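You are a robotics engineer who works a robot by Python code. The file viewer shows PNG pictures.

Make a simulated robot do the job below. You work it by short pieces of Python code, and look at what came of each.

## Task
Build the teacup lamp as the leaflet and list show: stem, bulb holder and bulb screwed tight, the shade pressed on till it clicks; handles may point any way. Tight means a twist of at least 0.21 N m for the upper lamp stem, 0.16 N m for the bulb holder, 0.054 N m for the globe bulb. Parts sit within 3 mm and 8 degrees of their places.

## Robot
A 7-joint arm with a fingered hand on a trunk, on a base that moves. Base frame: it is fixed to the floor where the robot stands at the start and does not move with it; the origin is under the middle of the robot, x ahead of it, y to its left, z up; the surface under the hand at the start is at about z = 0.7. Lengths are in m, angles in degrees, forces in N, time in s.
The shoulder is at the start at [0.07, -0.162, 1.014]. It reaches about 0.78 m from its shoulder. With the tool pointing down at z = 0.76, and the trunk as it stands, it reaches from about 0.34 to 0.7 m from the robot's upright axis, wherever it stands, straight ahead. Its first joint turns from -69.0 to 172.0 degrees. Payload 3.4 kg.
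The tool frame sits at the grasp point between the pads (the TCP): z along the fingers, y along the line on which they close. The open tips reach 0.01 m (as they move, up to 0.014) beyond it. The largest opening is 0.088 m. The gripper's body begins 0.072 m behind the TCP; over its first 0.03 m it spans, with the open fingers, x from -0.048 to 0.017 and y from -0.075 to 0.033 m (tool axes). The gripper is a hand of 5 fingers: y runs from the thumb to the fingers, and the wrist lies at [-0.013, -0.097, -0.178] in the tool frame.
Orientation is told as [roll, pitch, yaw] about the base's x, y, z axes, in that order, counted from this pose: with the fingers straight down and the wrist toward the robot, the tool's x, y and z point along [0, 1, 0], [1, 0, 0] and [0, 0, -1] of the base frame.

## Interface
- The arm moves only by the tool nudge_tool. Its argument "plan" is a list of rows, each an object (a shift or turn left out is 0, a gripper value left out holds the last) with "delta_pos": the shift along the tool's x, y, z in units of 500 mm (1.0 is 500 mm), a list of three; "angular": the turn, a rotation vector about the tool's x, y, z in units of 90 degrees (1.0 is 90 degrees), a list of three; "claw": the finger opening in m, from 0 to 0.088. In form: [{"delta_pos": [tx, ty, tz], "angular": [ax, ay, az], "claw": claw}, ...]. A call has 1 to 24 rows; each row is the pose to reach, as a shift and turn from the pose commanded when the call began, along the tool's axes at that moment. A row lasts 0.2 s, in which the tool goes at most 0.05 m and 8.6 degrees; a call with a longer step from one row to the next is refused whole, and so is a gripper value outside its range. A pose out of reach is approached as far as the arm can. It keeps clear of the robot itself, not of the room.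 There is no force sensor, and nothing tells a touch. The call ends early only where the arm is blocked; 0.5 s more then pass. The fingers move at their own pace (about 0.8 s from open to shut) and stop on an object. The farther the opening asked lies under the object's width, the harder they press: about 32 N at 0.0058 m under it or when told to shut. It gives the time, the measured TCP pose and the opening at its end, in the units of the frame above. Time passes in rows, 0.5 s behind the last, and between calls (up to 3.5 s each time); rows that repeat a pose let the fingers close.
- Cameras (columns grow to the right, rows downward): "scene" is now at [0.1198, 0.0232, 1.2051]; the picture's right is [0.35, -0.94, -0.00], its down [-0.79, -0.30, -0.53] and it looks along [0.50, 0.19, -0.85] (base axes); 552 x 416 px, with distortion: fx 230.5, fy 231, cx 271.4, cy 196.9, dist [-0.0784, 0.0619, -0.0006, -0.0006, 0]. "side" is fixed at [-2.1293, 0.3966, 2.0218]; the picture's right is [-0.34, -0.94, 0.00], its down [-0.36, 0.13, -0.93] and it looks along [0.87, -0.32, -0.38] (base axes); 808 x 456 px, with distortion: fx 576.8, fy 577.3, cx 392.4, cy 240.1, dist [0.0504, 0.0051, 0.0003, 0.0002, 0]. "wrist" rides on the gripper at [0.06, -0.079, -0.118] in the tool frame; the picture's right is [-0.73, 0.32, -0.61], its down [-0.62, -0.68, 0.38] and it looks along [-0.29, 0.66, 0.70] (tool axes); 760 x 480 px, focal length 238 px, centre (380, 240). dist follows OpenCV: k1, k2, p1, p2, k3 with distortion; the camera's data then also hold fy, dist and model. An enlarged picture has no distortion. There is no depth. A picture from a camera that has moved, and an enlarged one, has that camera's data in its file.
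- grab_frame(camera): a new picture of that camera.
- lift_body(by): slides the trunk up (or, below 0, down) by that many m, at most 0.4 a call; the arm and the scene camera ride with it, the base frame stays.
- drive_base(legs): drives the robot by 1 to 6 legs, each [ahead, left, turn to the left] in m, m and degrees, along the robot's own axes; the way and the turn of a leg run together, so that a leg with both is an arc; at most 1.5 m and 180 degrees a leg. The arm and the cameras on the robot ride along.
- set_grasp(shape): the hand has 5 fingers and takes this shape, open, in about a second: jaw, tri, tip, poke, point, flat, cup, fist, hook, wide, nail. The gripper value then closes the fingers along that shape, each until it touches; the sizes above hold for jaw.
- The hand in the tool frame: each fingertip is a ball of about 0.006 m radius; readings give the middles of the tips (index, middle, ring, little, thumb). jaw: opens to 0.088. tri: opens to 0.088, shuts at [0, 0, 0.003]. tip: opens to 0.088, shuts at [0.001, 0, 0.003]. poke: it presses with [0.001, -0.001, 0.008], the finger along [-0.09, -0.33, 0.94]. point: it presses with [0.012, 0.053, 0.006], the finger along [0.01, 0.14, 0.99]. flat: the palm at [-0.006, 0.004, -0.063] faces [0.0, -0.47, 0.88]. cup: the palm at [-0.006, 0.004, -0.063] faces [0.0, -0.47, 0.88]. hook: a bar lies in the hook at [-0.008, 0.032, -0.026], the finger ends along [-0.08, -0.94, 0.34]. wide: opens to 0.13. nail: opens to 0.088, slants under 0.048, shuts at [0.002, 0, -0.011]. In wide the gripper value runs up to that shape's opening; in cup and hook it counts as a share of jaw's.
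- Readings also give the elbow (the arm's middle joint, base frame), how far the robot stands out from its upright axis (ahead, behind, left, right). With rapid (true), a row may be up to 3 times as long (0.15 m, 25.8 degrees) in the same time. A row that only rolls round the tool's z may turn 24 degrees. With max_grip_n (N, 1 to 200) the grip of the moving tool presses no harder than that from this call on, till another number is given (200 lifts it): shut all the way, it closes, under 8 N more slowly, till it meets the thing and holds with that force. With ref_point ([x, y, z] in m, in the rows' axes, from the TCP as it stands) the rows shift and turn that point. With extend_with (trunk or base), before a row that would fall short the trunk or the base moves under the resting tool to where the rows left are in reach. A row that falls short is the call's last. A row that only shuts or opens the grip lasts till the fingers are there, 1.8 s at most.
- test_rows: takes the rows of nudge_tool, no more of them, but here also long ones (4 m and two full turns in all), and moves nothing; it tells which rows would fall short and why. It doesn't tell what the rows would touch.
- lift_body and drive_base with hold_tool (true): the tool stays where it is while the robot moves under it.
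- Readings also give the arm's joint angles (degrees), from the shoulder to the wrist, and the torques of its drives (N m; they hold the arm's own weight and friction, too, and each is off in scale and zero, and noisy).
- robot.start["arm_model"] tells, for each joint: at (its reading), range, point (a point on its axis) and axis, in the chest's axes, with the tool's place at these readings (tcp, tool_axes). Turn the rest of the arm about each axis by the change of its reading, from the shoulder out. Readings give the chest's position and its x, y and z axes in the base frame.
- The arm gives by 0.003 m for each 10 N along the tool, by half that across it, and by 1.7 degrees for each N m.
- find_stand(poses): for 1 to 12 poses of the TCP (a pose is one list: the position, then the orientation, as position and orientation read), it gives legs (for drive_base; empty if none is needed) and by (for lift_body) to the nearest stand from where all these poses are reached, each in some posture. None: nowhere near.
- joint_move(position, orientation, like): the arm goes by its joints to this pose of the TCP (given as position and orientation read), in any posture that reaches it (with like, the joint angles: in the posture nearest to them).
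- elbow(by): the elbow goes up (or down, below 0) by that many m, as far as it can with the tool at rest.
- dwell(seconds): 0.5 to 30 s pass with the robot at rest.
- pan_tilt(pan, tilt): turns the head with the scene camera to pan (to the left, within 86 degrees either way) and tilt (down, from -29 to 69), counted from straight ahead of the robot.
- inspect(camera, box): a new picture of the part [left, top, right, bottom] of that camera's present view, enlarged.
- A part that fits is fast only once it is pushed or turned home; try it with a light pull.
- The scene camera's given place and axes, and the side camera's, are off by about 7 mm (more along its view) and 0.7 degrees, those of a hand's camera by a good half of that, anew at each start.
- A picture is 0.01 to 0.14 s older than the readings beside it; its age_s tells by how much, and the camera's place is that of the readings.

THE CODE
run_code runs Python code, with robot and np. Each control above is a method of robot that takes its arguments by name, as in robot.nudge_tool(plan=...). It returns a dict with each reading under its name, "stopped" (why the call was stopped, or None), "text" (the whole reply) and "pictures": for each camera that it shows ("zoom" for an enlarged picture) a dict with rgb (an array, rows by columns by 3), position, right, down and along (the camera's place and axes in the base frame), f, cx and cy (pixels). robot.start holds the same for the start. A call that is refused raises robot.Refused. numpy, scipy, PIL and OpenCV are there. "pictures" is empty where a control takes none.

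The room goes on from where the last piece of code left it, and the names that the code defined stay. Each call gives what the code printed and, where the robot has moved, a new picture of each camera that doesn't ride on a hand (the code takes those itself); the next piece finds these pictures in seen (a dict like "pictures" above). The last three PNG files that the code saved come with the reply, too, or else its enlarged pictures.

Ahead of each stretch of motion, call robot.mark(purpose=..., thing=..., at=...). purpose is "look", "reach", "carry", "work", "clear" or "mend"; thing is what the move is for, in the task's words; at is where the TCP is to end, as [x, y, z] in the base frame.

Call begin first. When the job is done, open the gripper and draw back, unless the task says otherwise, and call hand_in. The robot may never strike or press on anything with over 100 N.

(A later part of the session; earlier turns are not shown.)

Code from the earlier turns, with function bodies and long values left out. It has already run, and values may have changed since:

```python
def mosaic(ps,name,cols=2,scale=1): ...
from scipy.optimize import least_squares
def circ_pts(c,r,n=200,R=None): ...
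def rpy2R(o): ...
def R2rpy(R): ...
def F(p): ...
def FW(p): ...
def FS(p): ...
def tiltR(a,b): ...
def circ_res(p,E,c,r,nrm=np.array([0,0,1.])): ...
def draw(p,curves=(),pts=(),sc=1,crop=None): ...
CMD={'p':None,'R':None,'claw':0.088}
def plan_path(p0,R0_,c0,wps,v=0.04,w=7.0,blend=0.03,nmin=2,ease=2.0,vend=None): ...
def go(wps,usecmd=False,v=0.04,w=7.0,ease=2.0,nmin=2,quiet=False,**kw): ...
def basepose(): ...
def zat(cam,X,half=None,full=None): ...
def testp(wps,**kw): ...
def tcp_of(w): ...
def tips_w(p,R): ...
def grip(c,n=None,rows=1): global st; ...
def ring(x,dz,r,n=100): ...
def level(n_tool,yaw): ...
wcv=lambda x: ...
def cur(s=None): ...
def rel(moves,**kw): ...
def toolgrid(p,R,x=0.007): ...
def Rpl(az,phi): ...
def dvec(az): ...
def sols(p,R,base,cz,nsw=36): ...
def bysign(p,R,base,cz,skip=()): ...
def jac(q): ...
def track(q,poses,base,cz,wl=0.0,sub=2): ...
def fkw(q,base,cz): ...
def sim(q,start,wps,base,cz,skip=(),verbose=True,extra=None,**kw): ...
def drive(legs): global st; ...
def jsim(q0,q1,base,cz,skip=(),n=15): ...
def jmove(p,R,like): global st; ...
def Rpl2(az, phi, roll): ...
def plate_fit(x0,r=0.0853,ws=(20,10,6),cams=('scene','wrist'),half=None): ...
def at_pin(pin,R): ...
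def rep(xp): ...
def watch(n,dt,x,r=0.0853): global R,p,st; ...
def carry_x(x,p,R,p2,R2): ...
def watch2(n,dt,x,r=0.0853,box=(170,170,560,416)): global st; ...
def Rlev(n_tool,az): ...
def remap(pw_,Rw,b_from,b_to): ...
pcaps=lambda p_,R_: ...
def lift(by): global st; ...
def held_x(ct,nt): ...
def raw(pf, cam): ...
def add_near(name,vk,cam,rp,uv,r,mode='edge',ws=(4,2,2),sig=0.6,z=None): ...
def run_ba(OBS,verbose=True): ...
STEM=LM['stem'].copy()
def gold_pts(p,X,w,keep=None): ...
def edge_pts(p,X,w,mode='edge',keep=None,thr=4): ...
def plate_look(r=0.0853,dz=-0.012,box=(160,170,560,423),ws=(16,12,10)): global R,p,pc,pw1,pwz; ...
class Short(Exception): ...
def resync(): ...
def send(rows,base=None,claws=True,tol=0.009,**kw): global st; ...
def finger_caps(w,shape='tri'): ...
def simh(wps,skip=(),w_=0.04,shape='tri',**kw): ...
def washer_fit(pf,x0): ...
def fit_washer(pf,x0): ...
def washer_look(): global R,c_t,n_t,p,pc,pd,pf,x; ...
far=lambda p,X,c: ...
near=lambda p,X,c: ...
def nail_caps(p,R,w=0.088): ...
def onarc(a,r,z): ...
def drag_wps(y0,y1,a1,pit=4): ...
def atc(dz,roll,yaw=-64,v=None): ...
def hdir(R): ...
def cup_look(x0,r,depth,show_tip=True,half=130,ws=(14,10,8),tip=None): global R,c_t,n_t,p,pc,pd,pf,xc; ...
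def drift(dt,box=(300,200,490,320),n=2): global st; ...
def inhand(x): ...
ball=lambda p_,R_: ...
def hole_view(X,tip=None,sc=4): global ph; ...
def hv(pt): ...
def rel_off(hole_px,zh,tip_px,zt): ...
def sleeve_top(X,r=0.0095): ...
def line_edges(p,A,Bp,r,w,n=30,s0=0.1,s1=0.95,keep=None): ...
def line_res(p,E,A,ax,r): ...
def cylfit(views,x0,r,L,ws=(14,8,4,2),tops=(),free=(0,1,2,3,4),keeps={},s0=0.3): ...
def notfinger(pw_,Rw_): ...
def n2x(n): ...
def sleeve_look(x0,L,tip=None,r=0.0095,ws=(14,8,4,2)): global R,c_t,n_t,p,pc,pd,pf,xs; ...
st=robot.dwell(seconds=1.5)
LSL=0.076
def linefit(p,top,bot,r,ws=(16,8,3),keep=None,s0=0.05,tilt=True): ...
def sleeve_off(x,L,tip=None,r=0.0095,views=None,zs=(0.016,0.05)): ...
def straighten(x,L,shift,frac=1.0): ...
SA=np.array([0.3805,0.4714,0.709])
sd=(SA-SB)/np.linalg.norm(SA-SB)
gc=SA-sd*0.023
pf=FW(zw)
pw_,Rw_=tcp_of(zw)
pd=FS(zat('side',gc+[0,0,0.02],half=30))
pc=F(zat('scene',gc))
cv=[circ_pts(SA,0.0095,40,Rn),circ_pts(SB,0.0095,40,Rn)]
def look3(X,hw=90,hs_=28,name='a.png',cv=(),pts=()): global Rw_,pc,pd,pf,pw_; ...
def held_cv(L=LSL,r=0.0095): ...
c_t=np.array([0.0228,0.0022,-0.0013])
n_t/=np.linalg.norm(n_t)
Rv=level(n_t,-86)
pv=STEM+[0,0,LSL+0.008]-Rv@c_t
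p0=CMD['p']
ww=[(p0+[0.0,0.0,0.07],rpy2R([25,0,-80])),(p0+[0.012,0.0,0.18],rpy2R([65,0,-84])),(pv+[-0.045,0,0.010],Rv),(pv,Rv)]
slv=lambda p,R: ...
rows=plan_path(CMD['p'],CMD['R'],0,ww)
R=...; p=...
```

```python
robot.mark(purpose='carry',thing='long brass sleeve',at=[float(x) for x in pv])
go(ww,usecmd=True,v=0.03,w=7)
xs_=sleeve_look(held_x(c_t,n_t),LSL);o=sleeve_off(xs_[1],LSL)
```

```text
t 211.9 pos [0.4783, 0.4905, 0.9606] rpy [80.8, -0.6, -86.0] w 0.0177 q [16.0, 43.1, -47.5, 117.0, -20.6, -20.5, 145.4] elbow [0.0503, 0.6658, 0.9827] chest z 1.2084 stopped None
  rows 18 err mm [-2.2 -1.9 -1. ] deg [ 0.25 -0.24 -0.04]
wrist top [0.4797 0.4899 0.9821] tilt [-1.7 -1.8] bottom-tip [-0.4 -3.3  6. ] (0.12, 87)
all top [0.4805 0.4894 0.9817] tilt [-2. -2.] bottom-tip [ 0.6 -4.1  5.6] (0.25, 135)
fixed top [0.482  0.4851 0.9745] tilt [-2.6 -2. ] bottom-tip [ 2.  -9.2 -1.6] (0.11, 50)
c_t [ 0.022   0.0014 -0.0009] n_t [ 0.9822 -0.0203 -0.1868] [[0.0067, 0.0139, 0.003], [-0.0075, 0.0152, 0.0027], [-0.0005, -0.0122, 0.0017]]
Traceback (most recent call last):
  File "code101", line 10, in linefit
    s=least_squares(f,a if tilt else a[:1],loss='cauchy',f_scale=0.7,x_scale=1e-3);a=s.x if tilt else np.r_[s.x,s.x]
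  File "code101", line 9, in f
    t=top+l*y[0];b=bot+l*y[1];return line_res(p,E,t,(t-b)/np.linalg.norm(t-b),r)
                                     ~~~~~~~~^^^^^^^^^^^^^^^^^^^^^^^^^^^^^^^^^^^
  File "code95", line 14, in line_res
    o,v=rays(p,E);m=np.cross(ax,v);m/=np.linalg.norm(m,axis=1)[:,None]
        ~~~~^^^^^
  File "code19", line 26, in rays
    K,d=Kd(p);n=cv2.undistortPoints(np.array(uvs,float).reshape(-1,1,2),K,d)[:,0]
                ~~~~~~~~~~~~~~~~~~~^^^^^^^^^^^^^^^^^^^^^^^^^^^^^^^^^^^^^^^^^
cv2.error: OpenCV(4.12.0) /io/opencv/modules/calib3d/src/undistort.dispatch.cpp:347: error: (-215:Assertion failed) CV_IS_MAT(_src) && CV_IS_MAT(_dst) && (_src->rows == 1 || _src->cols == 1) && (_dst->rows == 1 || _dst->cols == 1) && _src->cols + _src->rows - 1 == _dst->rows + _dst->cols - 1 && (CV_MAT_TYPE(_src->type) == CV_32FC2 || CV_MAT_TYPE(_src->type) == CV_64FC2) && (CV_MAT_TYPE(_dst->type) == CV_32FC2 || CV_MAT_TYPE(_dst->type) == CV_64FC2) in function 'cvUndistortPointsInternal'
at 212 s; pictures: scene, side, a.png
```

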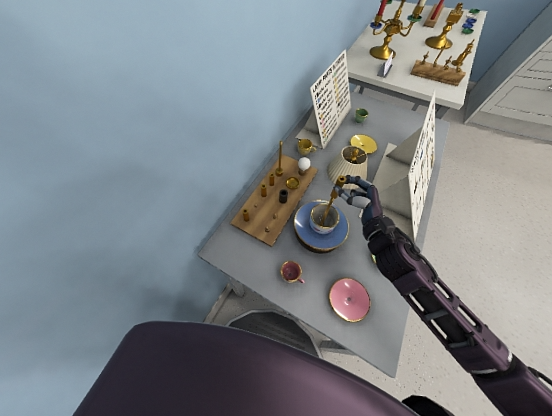

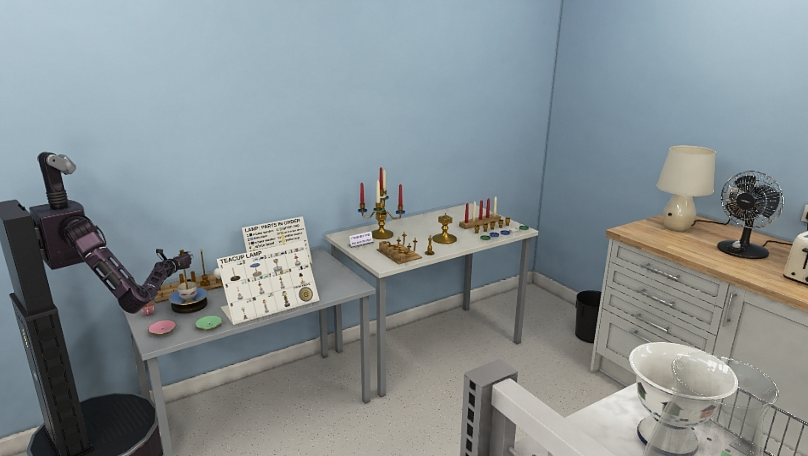

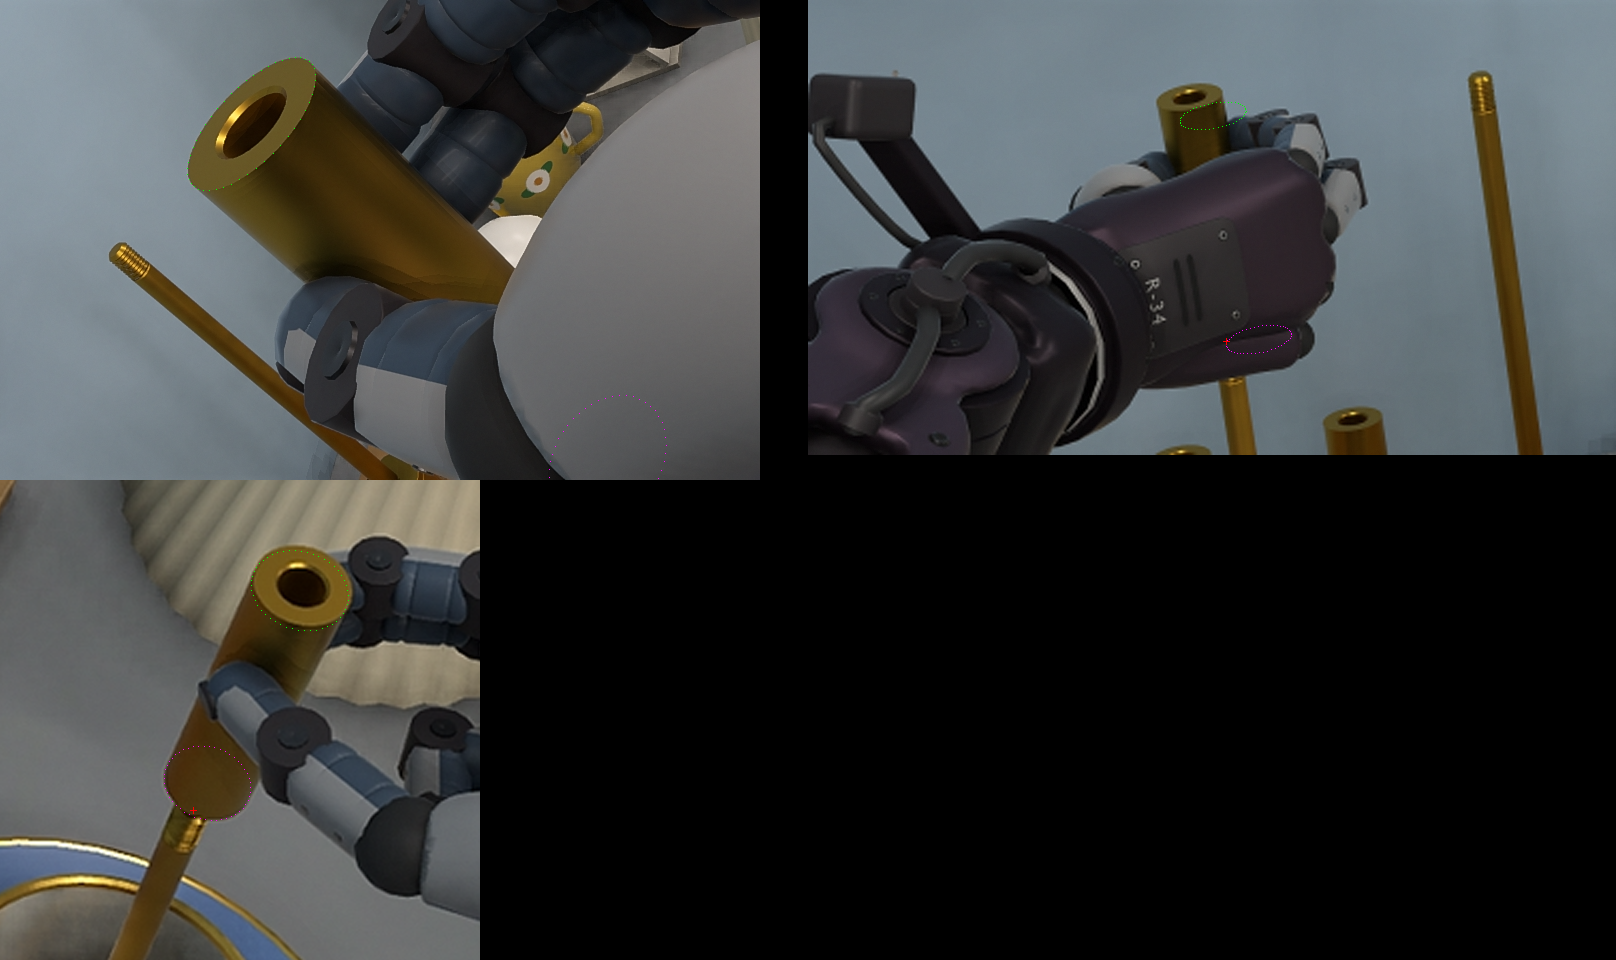

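```python
def sleeve_fix(xw,L,r=0.0095,tip=None,use_side_lines=False,show_=True):
    """top from the two fixed cameras, lower end from the head camera, tilt prior from the hand camera"""
    T=STEM if tip is None else tip;nf=notfinger(*cur());x=np.array(xw,float)
    for w in(10,5,3,2):
        n=tiltR(*x[3:])[:,2];D=[]
        for p_ in(pd,pc):
            X=ring(x,0,r,80);v=x[:3]-p_['position'];vh=v-n*(v@n);k=((X-x[:3])@vh)>-0.2*r*np.linalg.norm(vh)
            D.append(('c',p_,edge_pts(p_,X,w,'edge',k&nf(p_,X)),0))
        D.append(('l',pc,line_edges(pc,x[:3],x[:3]-n*L,r,w,s0=0.05,keep=nf),0))
        if use_side_lines: D.append(('l',pd,line_edges(pd,x[:3],x[:3]-n*L,r,w,s0=0.05,keep=nf),0))
        X=ring(x,-L,r,80);c=x[:3]-n*L;v=c-pc['position'];vh=v-n*(v@n);k=((X-c)@vh)<-0.2*r*np.linalg.norm(vh)
        D.append(('c',pc,edge_pts(pc,X,w,'edge',k&nf(pc,X)),-L))
        def f(z):
            n=tiltR(*z[3:])[:,2]
            return np.concatenate([line_res(p,E,z[:3],n,r) if k=='l' else circ_res(p,E,z[:3]+n*dz,r,n) for k,p,E,dz in D if len(E)]+[(z[3:]-xw[3:])/np.radians(1.0)])
        s=least_squares(f,x,loss='cauchy',f_scale=0.7,x_scale=np.array([1e-3]*3+[2e-2]*2));x=s.x
    o=x[:3]-tiltR(*x[3:])[:,2]*L-T
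    print('L',L,'top',x[:3],'tilt',np.degrees(x[3:]).round(1),'bottom-tip',(o*1e3).round(1),round(float(np.median(np.abs(s.fun))),2),[len(d_[2]) for d_ in D])
    if show_:
        cv=[ring(x,0,r,50),ring(x,-L,r,50)]
        mosaic([draw(pd,cv,pts=[T],sc=2,crop=(x[:3]-[0,0,L/2],380)),draw(pc,cv,pts=[T],sc=4,crop=(x[:3]-[0,0,L/2],380))],'a.png')
    return x,o
for L_ in(0.075,0.076): xf,o=sleeve_fix(xs_[0],L_)
print(linefit(pc,STEM-[0,0,0.016],STEM-[0,0,0.05],0.004,ws=(5,2,2),tilt=False))
```

```text
L 0.075 top [0.4803 0.4908 0.9822] tilt [-2.5 -1.9] bottom-tip [ 0.3 -3.3  7.2] 0.29 [45, 45, 32, 35]
L 0.076 top [0.4803 0.4908 0.9823] tilt [-3. -2.] bottom-tip [ 0.5 -4.   6.2] 0.3 [45, 45, 32, 35]
(array([-0.0004, -0.0004]), array([-0.963 , -0.2694,  0.    ]), (0.35, 60))
at 212 s; pictures: a.png
```

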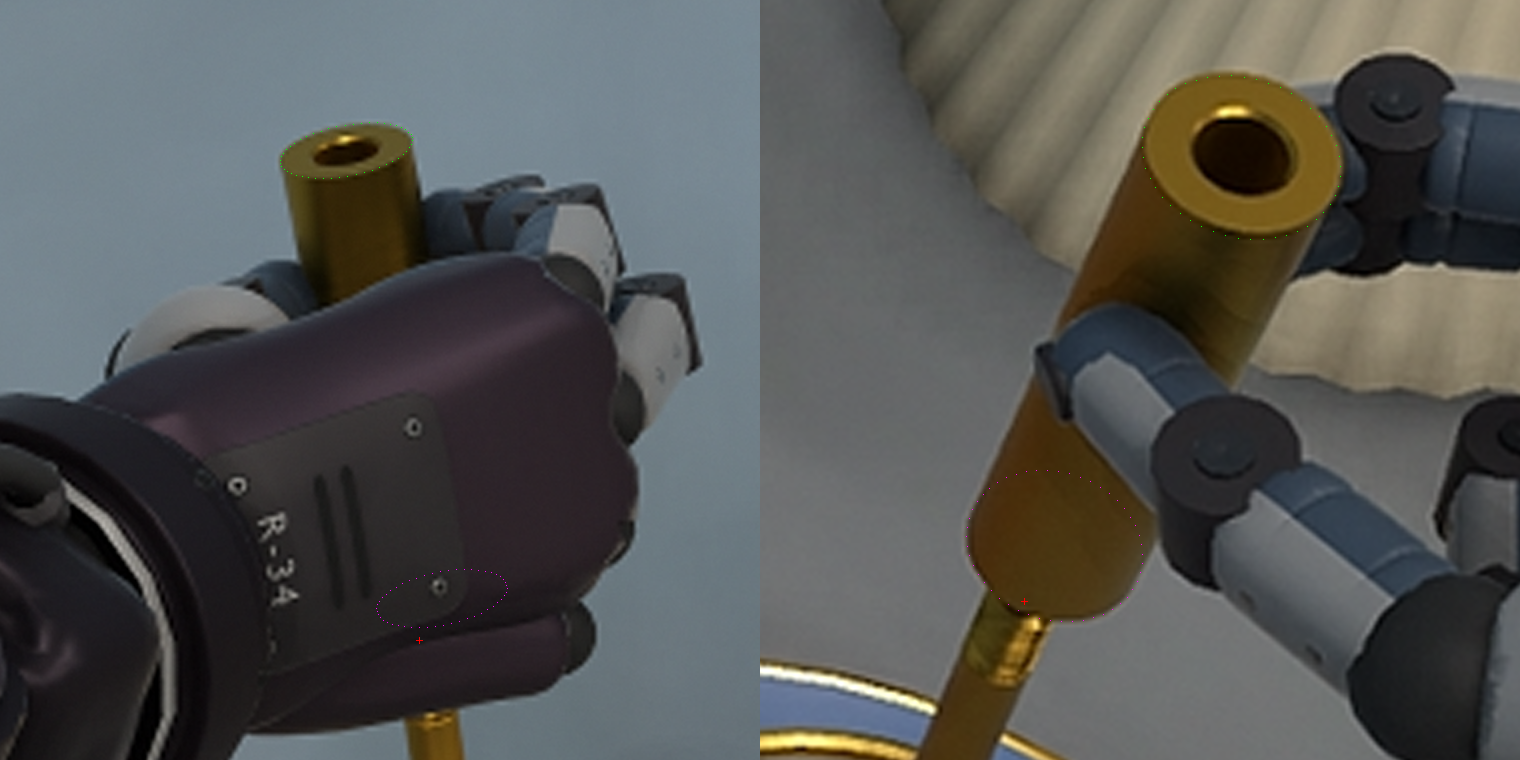

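```python
LSL=0.075
xa=xf.copy();xa[3:]=np.radians([-2.1,-1.9])
p1,R1=straighten(xa,LSL,[0.0,0.0028,-0.004])
go([(p1,R1)],usecmd=True,v=0.01)
def sleeve_w(x0,L,r=0.0095):
    global pf,pd,pc,c_t,n_t
    n=tiltR(*x0[3:])[:,2];z=zat('wrist',x0[:3]-n*0.025,half=75);pf=FW(z);pw_,Rw_=tcp_of(z);pd=FS(zat('side',x0[:3]-n*L*0.6,half=25));pc=F(zat('scene',x0[:3]-n*L*0.6))
    p,R=cur();xw_=x0.copy();xw_[:3]+=pw_-p
    xw_=cylfit([pf],xw_,r,L,tops=(0,),keeps={0:notfinger(pw_,Rw_)},ws=[28,16,8,4,2],s0=0.05)
    c_t=Rw_.T@(xw_[:3]-pw_);n_t=Rw_.T@tiltR(*xw_[3:])[:,2]
    print('wrist top',xw_[:3],'tilt',np.degrees(xw_[3:]).round(1),cylfit.err,'c_t',c_t,'n_t',n_t,np.array(st['fingertips'])[[0,1,4]].tolist());return xw_
xw=sleeve_w(held_x(c_t,n_t),LSL);xf,o=sleeve_fix(xw,LSL)
```

```text
t 213.1 pos [0.4787, 0.493, 0.9575] rpy [78.8, 1.2, -85.9] w 0.0165 q [18.8, 44.5, -50.7, 118.0, -17.0, -23.7, 144.5] elbow [0.0478, 0.6558, 0.9884] chest z 1.2084 stopped None
  rows 3 err mm [-2.5  0.  -0.7] deg [-0.17 -0.01  0.03]
wrist top [0.4841 0.4912 0.9785] tilt [1.8 1.5] (0.1, 97) c_t [ 0.0225  0.0024 -0.0002] n_t [ 0.9855  0.0124 -0.1691] [[0.0067, 0.0139, 0.003], [-0.0073, 0.0143, 0.0025], [0.0008, -0.0119, 0.0024]]
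L 0.075 top [0.483  0.4906 0.9788] tilt [1.4 1.3] bottom-tip [-1.2  1.6  3.7] 0.28 [45, 45, 35, 33]
at 213 s; pictures: scene, side, a.png
```

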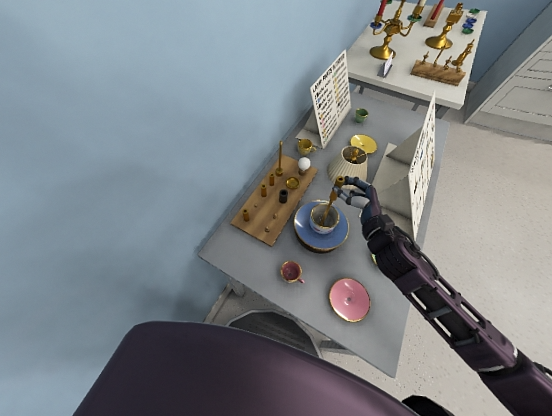

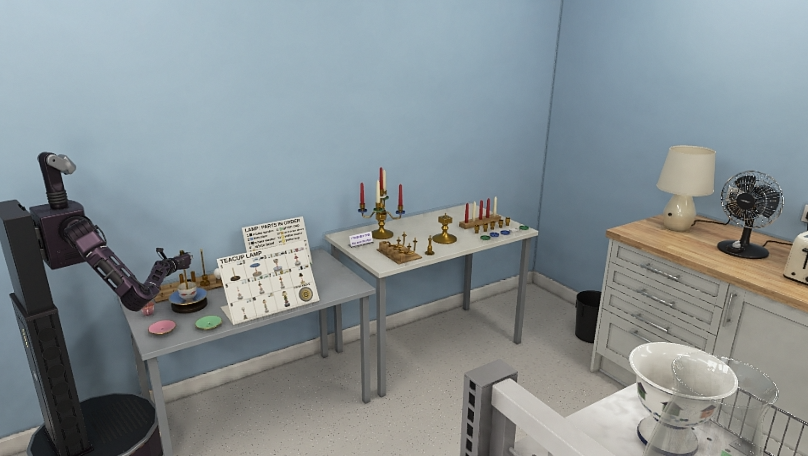

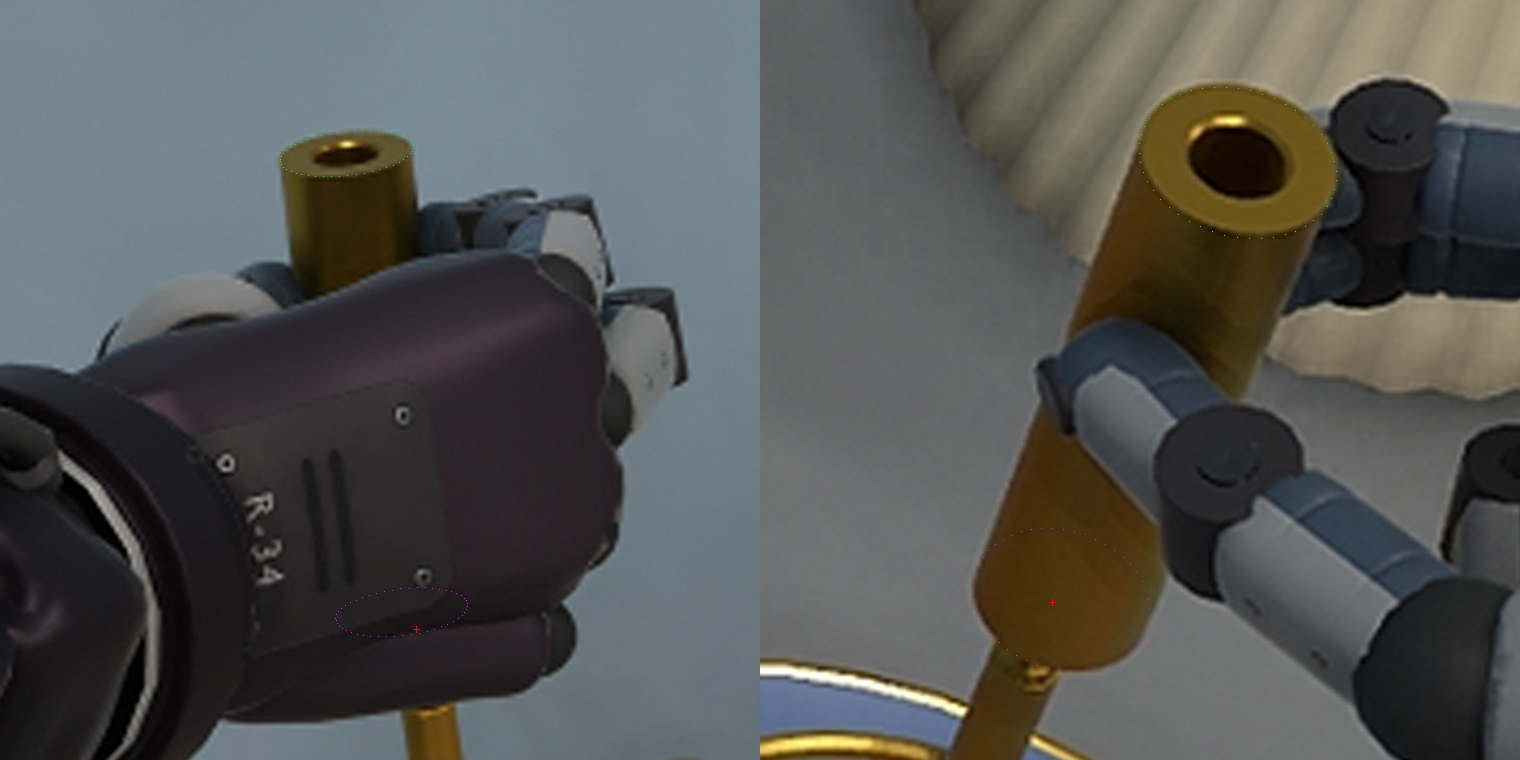

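```python
xa=xf.copy();xa[3:]=np.radians([1.0,1.0])
p1,R1=straighten(xa,LSL,[0.0014,-0.0018,-0.0015])
go([(p1,R1),(p1-[0,0,0.0075],R1)],usecmd=True,v=0.004,ease=1.0)
xw=sleeve_w(held_x(c_t,n_t),LSL);xf,o=sleeve_fix(xw,LSL)
```

```text
t 214.1 pos [0.4809, 0.4922, 0.9476] rpy [79.6, 0.3, -86.0] w 0.0165 q [16.2, 42.5, -48.6, 115.7, -19.9, -20.7, 144.6] elbow [0.0514, 0.6619, 0.9803] chest z 1.2084 stopped None
  rows 4 err mm [-1.8 -0.3 -0.6] deg [-0.03  0.11 -0.01]
wrist top [0.4841 0.49   0.9706] tilt [0.9 1.1] (0.12, 98) c_t [0.0226 0.0024 0.    ] n_t [ 0.9869  0.0119 -0.1608] [[0.0067, 0.0139, 0.003], [-0.0073, 0.0143, 0.0025], [0.0008, -0.0119, 0.0024]]
L 0.075 top [0.4844 0.4907 0.9698] tilt [0.5 1. ] bottom-tip [ 0.6  0.5 -5.4] 0.25 [45, 45, 34, 34]
at 214 s; pictures: scene, side, a.png
```

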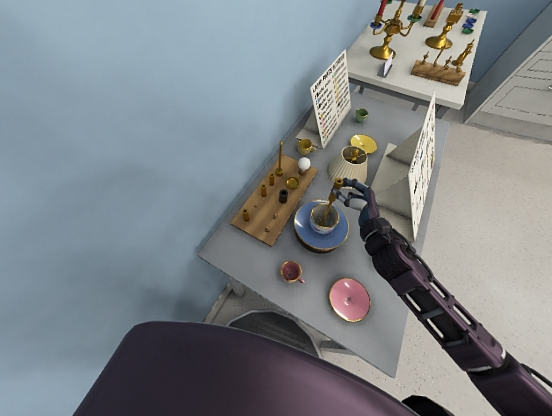

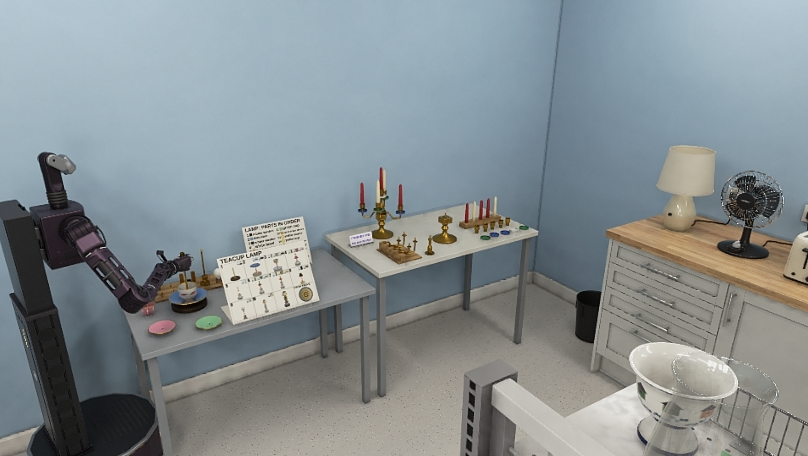

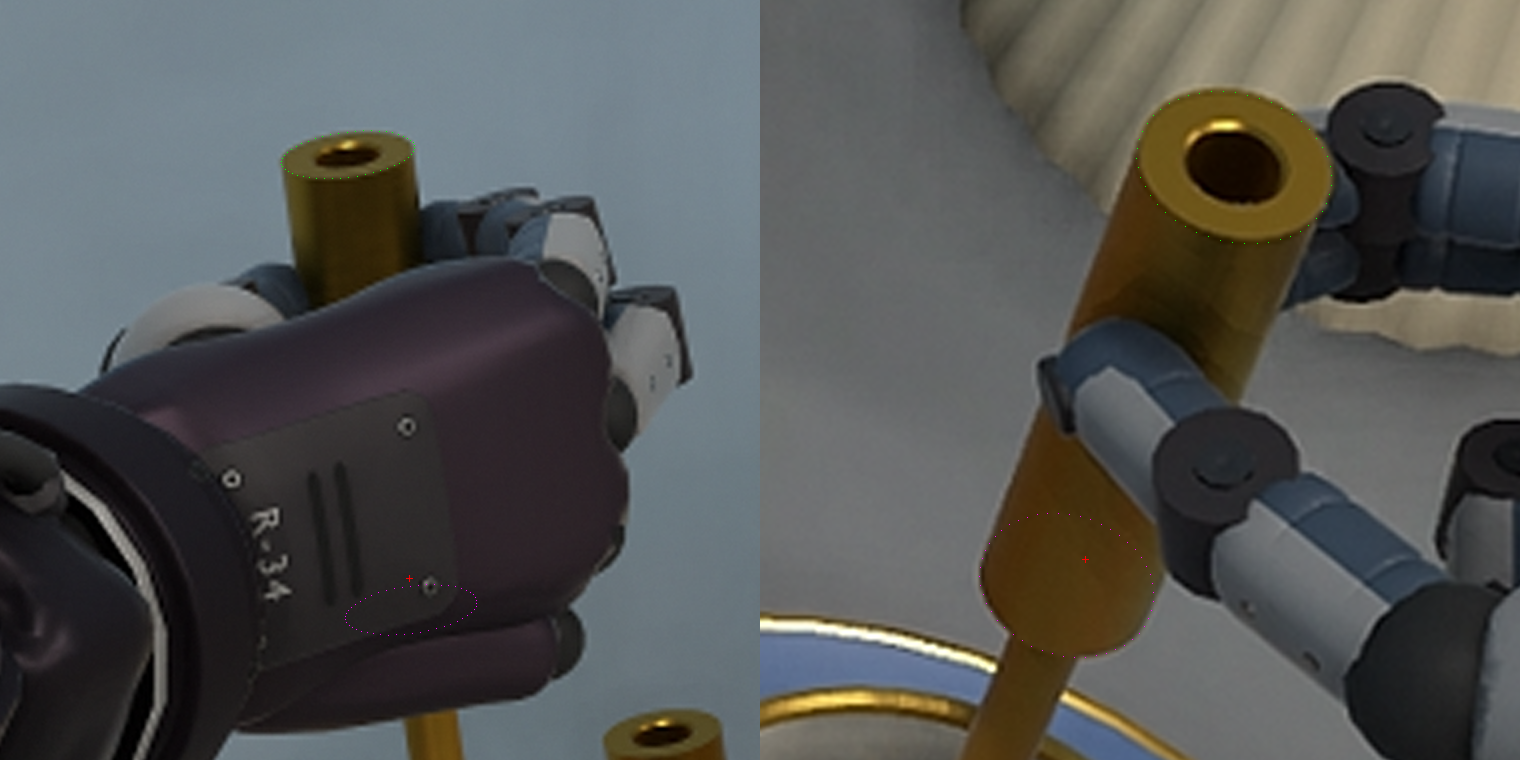

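```python
G_t=c_t-n_t*0.023
G0=CMD['p']+CMD['R']@G_t+np.array([-0.0013,0.0,0]);print(G0,R2rpy(CMD['R']))
dz=0.8265-0.9698
def atG(z,R): return (G0+[0,0,z]-R@G_t,R)
R0c=CMD['R']
ww=[atG(-0.02,R0c),atG(-0.06,R0c),atG(-0.082,rpy2R([62,0,-84])),atG(-0.102,rpy2R([45,0,-78])),atG(-0.122,rpy2R([28,0,-72])),atG(dz,rpy2R([27,0,-72]))]
r=simh(ww,w_=0.017,skip=('stem','lamp'),v=0.02);testp(ww,v=0.02)
```

```text
[0.4847 0.4907 0.9478] [ 79.7757   0.3    -85.9943]
q [ 54  39 -94 104  12 -46 108] margin 27 err 0.000 |q6|min 11 dq 9 ez 0.96 arm 0.133 bowl hand 0.011 bowl rows 14
every row is in reach
fingertips at the last pose, as now bent (base frame): [[0.496, 0.481, 0.808], [0.484, 0.477, 0.802], [0.441, 0.482, 0.847], [0.431, 0.479, 0.846], [0.482, 0.504, 0.807]]
at 214 s; pictures: scene, side
```

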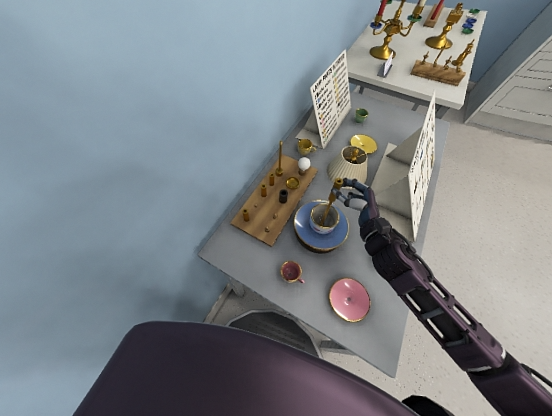

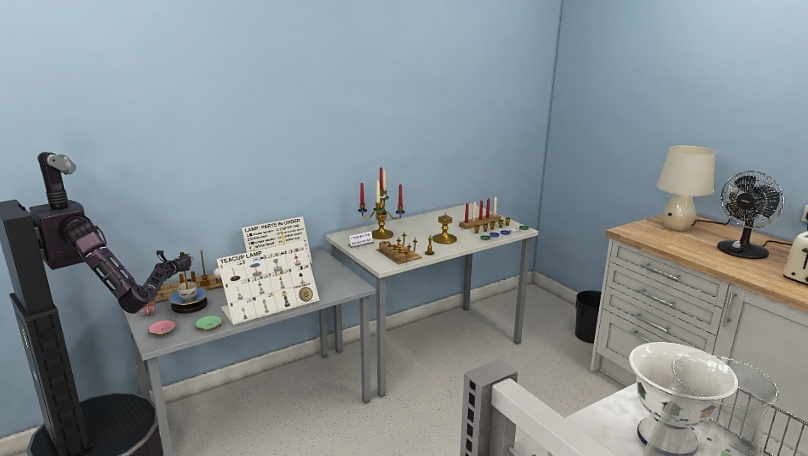

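```python
ww=[atG(-0.02,R0c),atG(-0.088,rpy2R([79,0,-88])),atG(-0.105,rpy2R([64,0,-86])),atG(-0.121,rpy2R([48,0,-82])),atG(-0.134,rpy2R([33,0,-76])),atG(dz,rpy2R([30,0,-75]))]
r=simh(ww,w_=0.017,skip=('stem','lamp'),v=0.018,w=5)
if r['hand'][0]>0.004:
    robot.mark(purpose='carry',thing='long brass sleeve',at=[float(x) for x in ww[-1][0]])
    go(ww,usecmd=True,v=0.018,w=5)
    print(st['fingertips'])
    look3(np.array([STEM[0],STEM[1],0.81]),hw=110,hs_=35,cv=[circ_pts(np.array([STEM[0],STEM[1],0.8265]),0.0095,40)],pts=[STEM])
```

```text
q [ 49  39 -89 104   9 -47 110] margin 27 err 0.000 |q6|min 7 dq 7 ez 0.94 arm 0.130 psaucer hand 0.010 bowl rows 18
t 218.3 pos [0.4803, 0.4912, 0.8061] rpy [30.1, 0.0, -75.1] w 0.0131 q [48.1, 38.9, -87.8, 104.4, 8.9, -47.3, 109.4] elbow [0.1141, 0.5707, 1.0391] chest z 1.2087 stopped None
  rows 18 err mm [-2.7 -0.1 -0.8] deg [ 0.02 -0.11 -0.13]
[[0.0085, 0.0126, 0.002], [-0.0075, 0.009, 0.0033], [-0.0209, -0.0038, -0.055], [-0.0313, -0.0044, -0.0596], [-0.0003, -0.0116, 0.0022]]
at 218 s; pictures: scene, side, a.png
```

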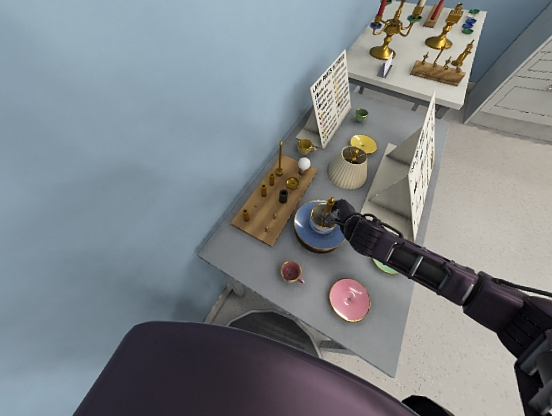

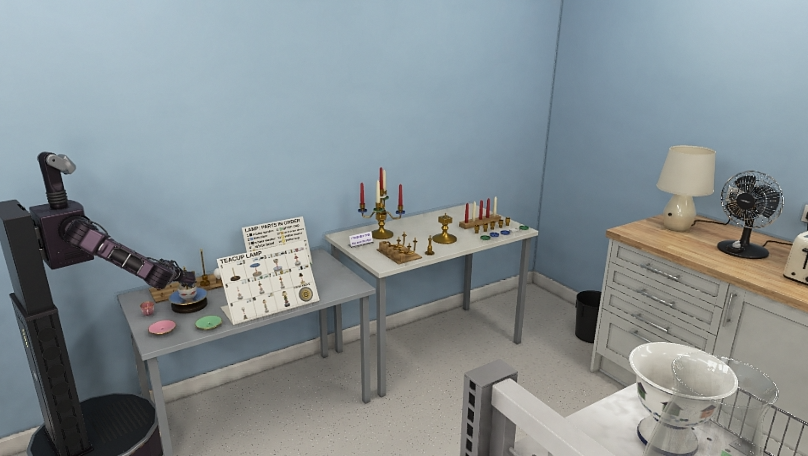

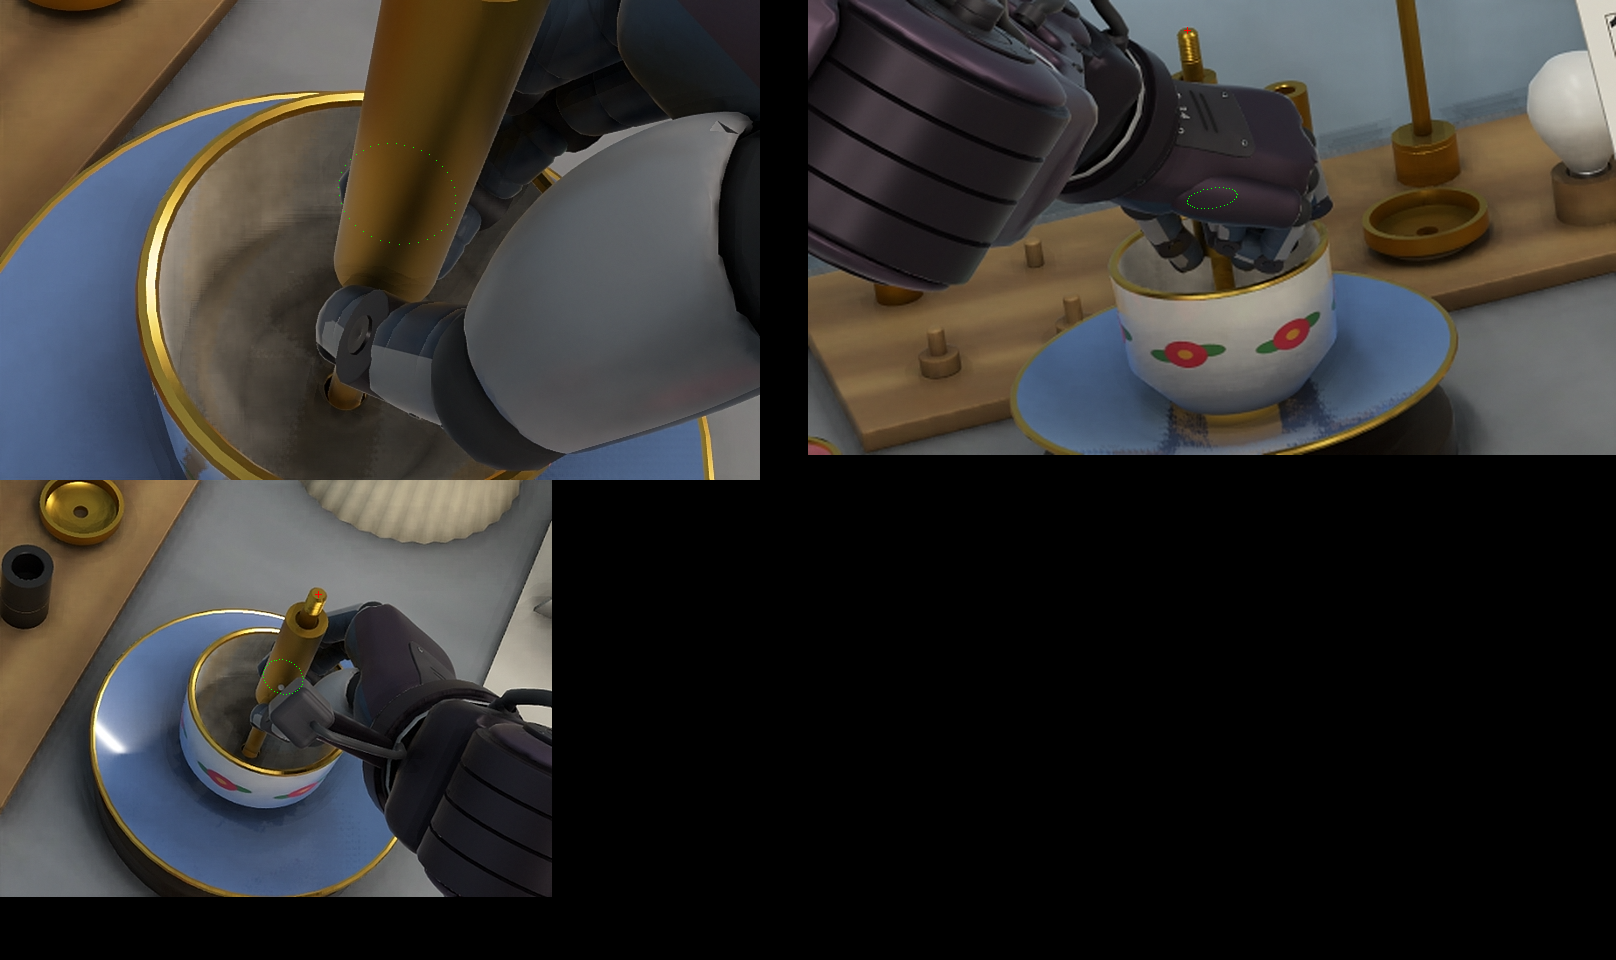

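```python
x0=np.array([STEM[0],STEM[1],0.883,0,0]);
pd=FS(zat('side',x0[:3]-[0,0,0.03],half=25));pc=F(zat('scene',x0[:3]-[0,0,0.03]))
xf,o=sleeve_fix(x0,LSL,show_=False)
zw=zat('wrist',np.array([STEM[0],STEM[1],0.808]));pf=FW(zw);pw_,Rw_=tcp_of(zw)
print(tips_w(pw_,Rw_)-[STEM[0],STEM[1],0])
cv=[ring(xf,0,0.0095,50),ring(xf,-LSL,0.0095,50)]
mosaic([draw(pf,cv,pts=tips_w(pw_,Rw_)),draw(pc,cv,pts=[STEM],sc=4,crop=(xf[:3]-[0,0,LSL/2],380))],'a.png')
print(st['text'])
```

```text
L 0.075 top [0.4828 0.4908 0.8786] tilt [-1.5 -0.3] bottom-tip [  0.6  -2.  -96.6] 0.15 [0, 45, 57, 10]
[[ 0.0079 -0.0078  0.8103]
 [-0.0057 -0.0077  0.8012]
 [-0.0485 -0.0057  0.8449]
 [-0.0596 -0.0081  0.8436]
 [-0.0055  0.0137  0.8057]]
time: 218.3
position: [0.4803, 0.4912, 0.8061]
orientation: [30.1, 0.0, -75.1]
grip_width: 0.0131
shape: tri
fingertips: [[0.0085, 0.0126, 0.002], [-0.0075, 0.009, 0.0033], [-0.0209, -0.0038, -0.055], [-0.0313, -0.0044, -0.0596], [-0.0003, -0.0116, 0.0022]]
joint angles: [48.1, 38.9, -87.8, 104.4, 8.9, -47.3, 109.4]
joint torques: [12.89, 0.51, 4.47, 1.03, -0.66, 0.02, 0.15]
elbow: [0.1141, 0.5707, 1.0391]
joints allow a turn about the tool's z of: [110.0, -340.0]
trunk travel left (down, up): [-0.695, 0.245]
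robot x, y, heading: [0.3218, 0.9442, -67.7]
stands out: [0.52, 0.261, 0.261, 0.396]
chest position: [0.319, 0.9424, 1.2087]
chest axes: [[0.3783, -0.9257, 0.0], [0.9257, 0.3783, 0.0015], [-0.0014, -0.0006, 1.0]]
head pan, tilt: [20.6, 57.7]
at 218 s; pictures: a.png
```

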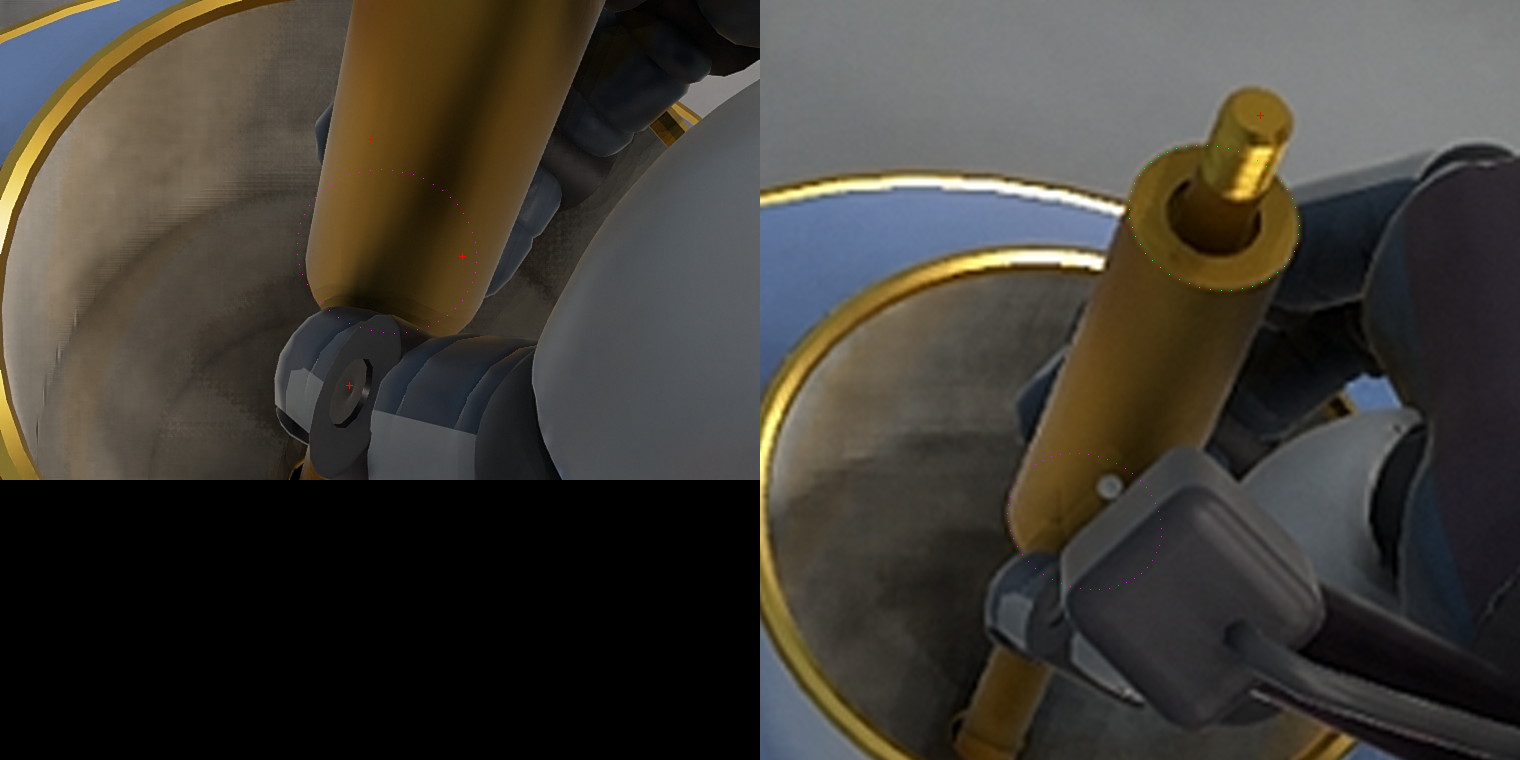

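```python
robot.mark(purpose='mend',thing='long brass sleeve',at=[float(x) for x in CMD['p']])
grip(0.012,1,rows=2)
look3(np.array([STEM[0],STEM[1],0.82]),hw=110,hs_=35,cv=cv,pts=[STEM])
```

```text
grip w 0.013 tips [[0.0071, 0.013, 0.0038], [-0.007, 0.0115, 0.0033], [-0.0207, -0.0052, -0.0508], [-0.0298, -0.0056, -0.0552], [0.0003, -0.0133, 0.0023]] stopped None
at 219 s; pictures: scene, side, a.png
```

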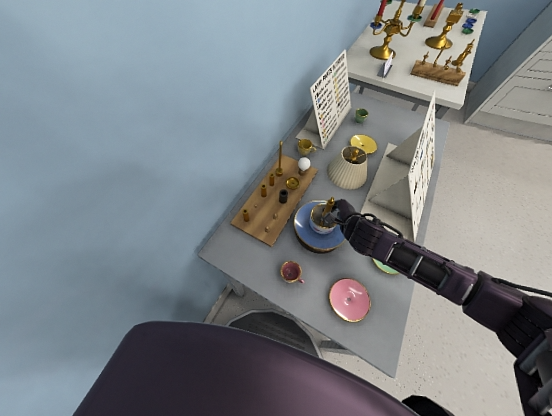

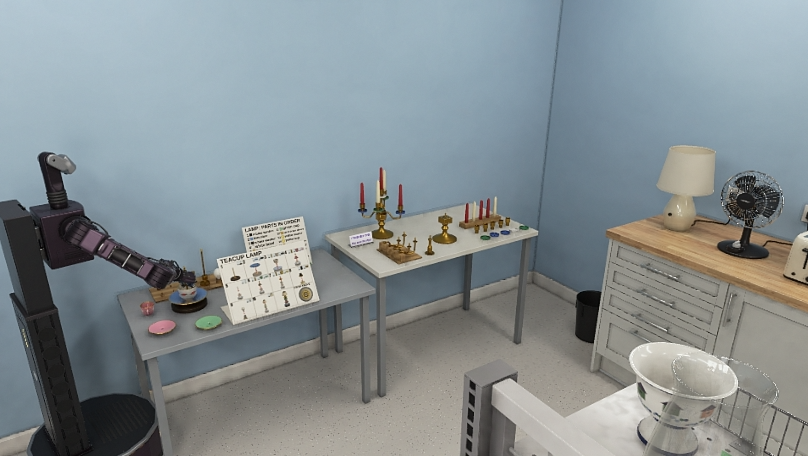

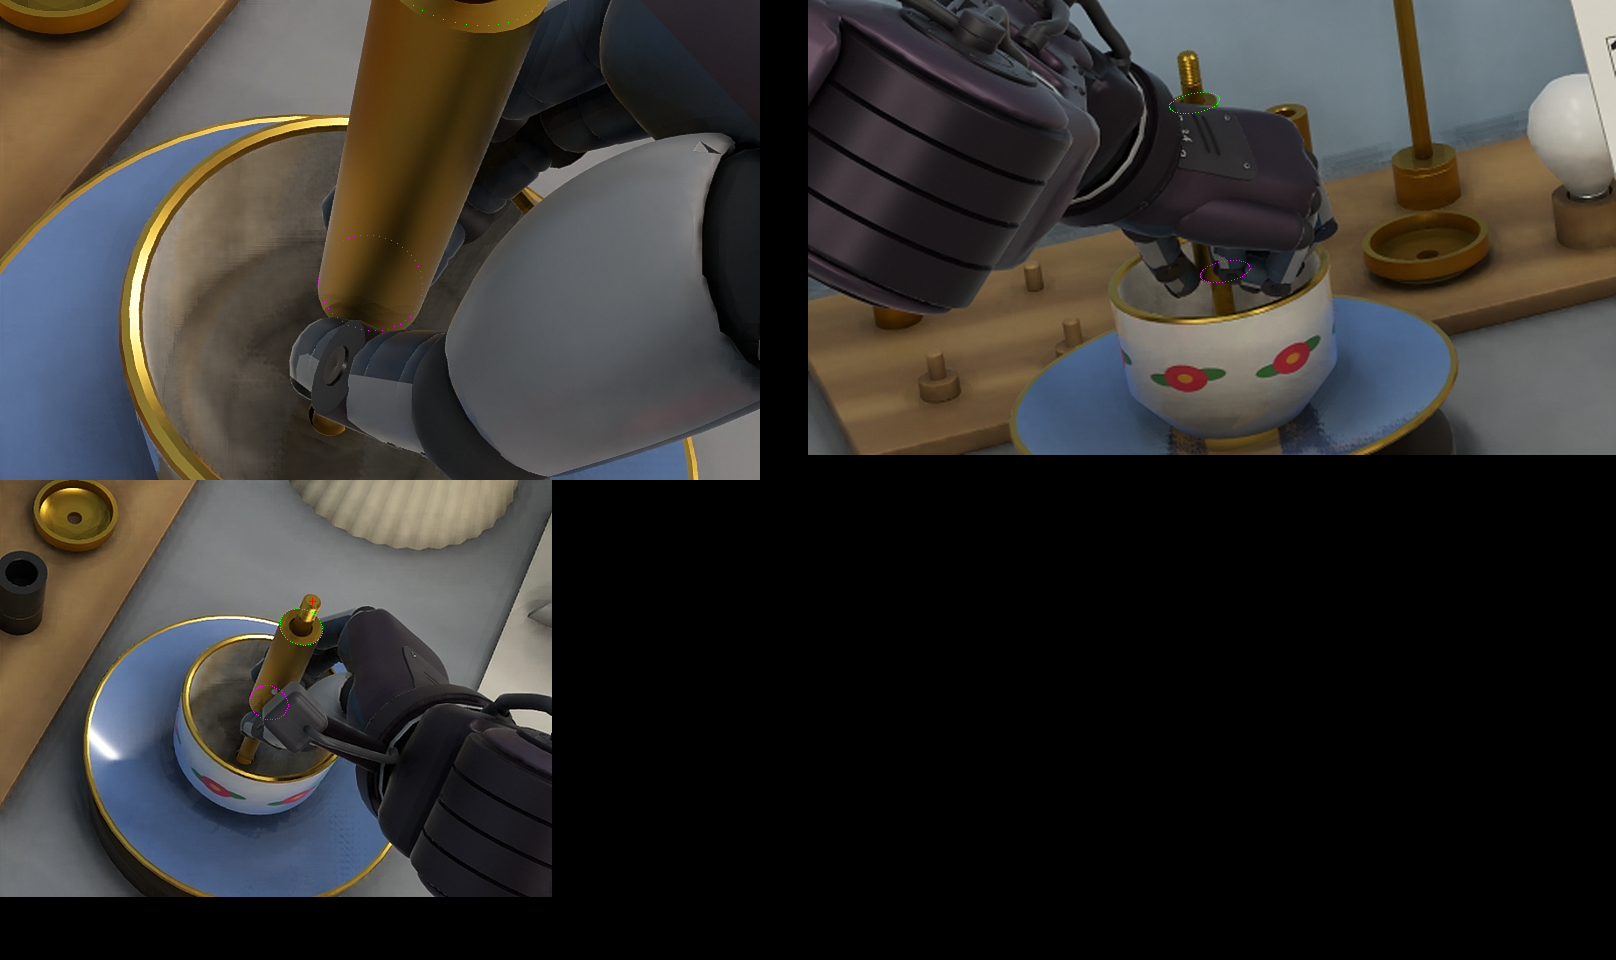

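```python
grip(0.0155,1,rows=1)
look3(np.array([STEM[0],STEM[1],0.82]),hw=110,hs_=35,cv=cv,pts=[STEM])
```

```text
grip w 0.0136 tips [[0.0064, 0.0144, 0.0044], [-0.0071, 0.0133, 0.0025], [-0.0207, -0.0052, -0.0508], [-0.0311, -0.0061, -0.0557], [-0.0001, -0.0138, 0.0034]] stopped None
at 220 s; pictures: scene, side, a.png
```

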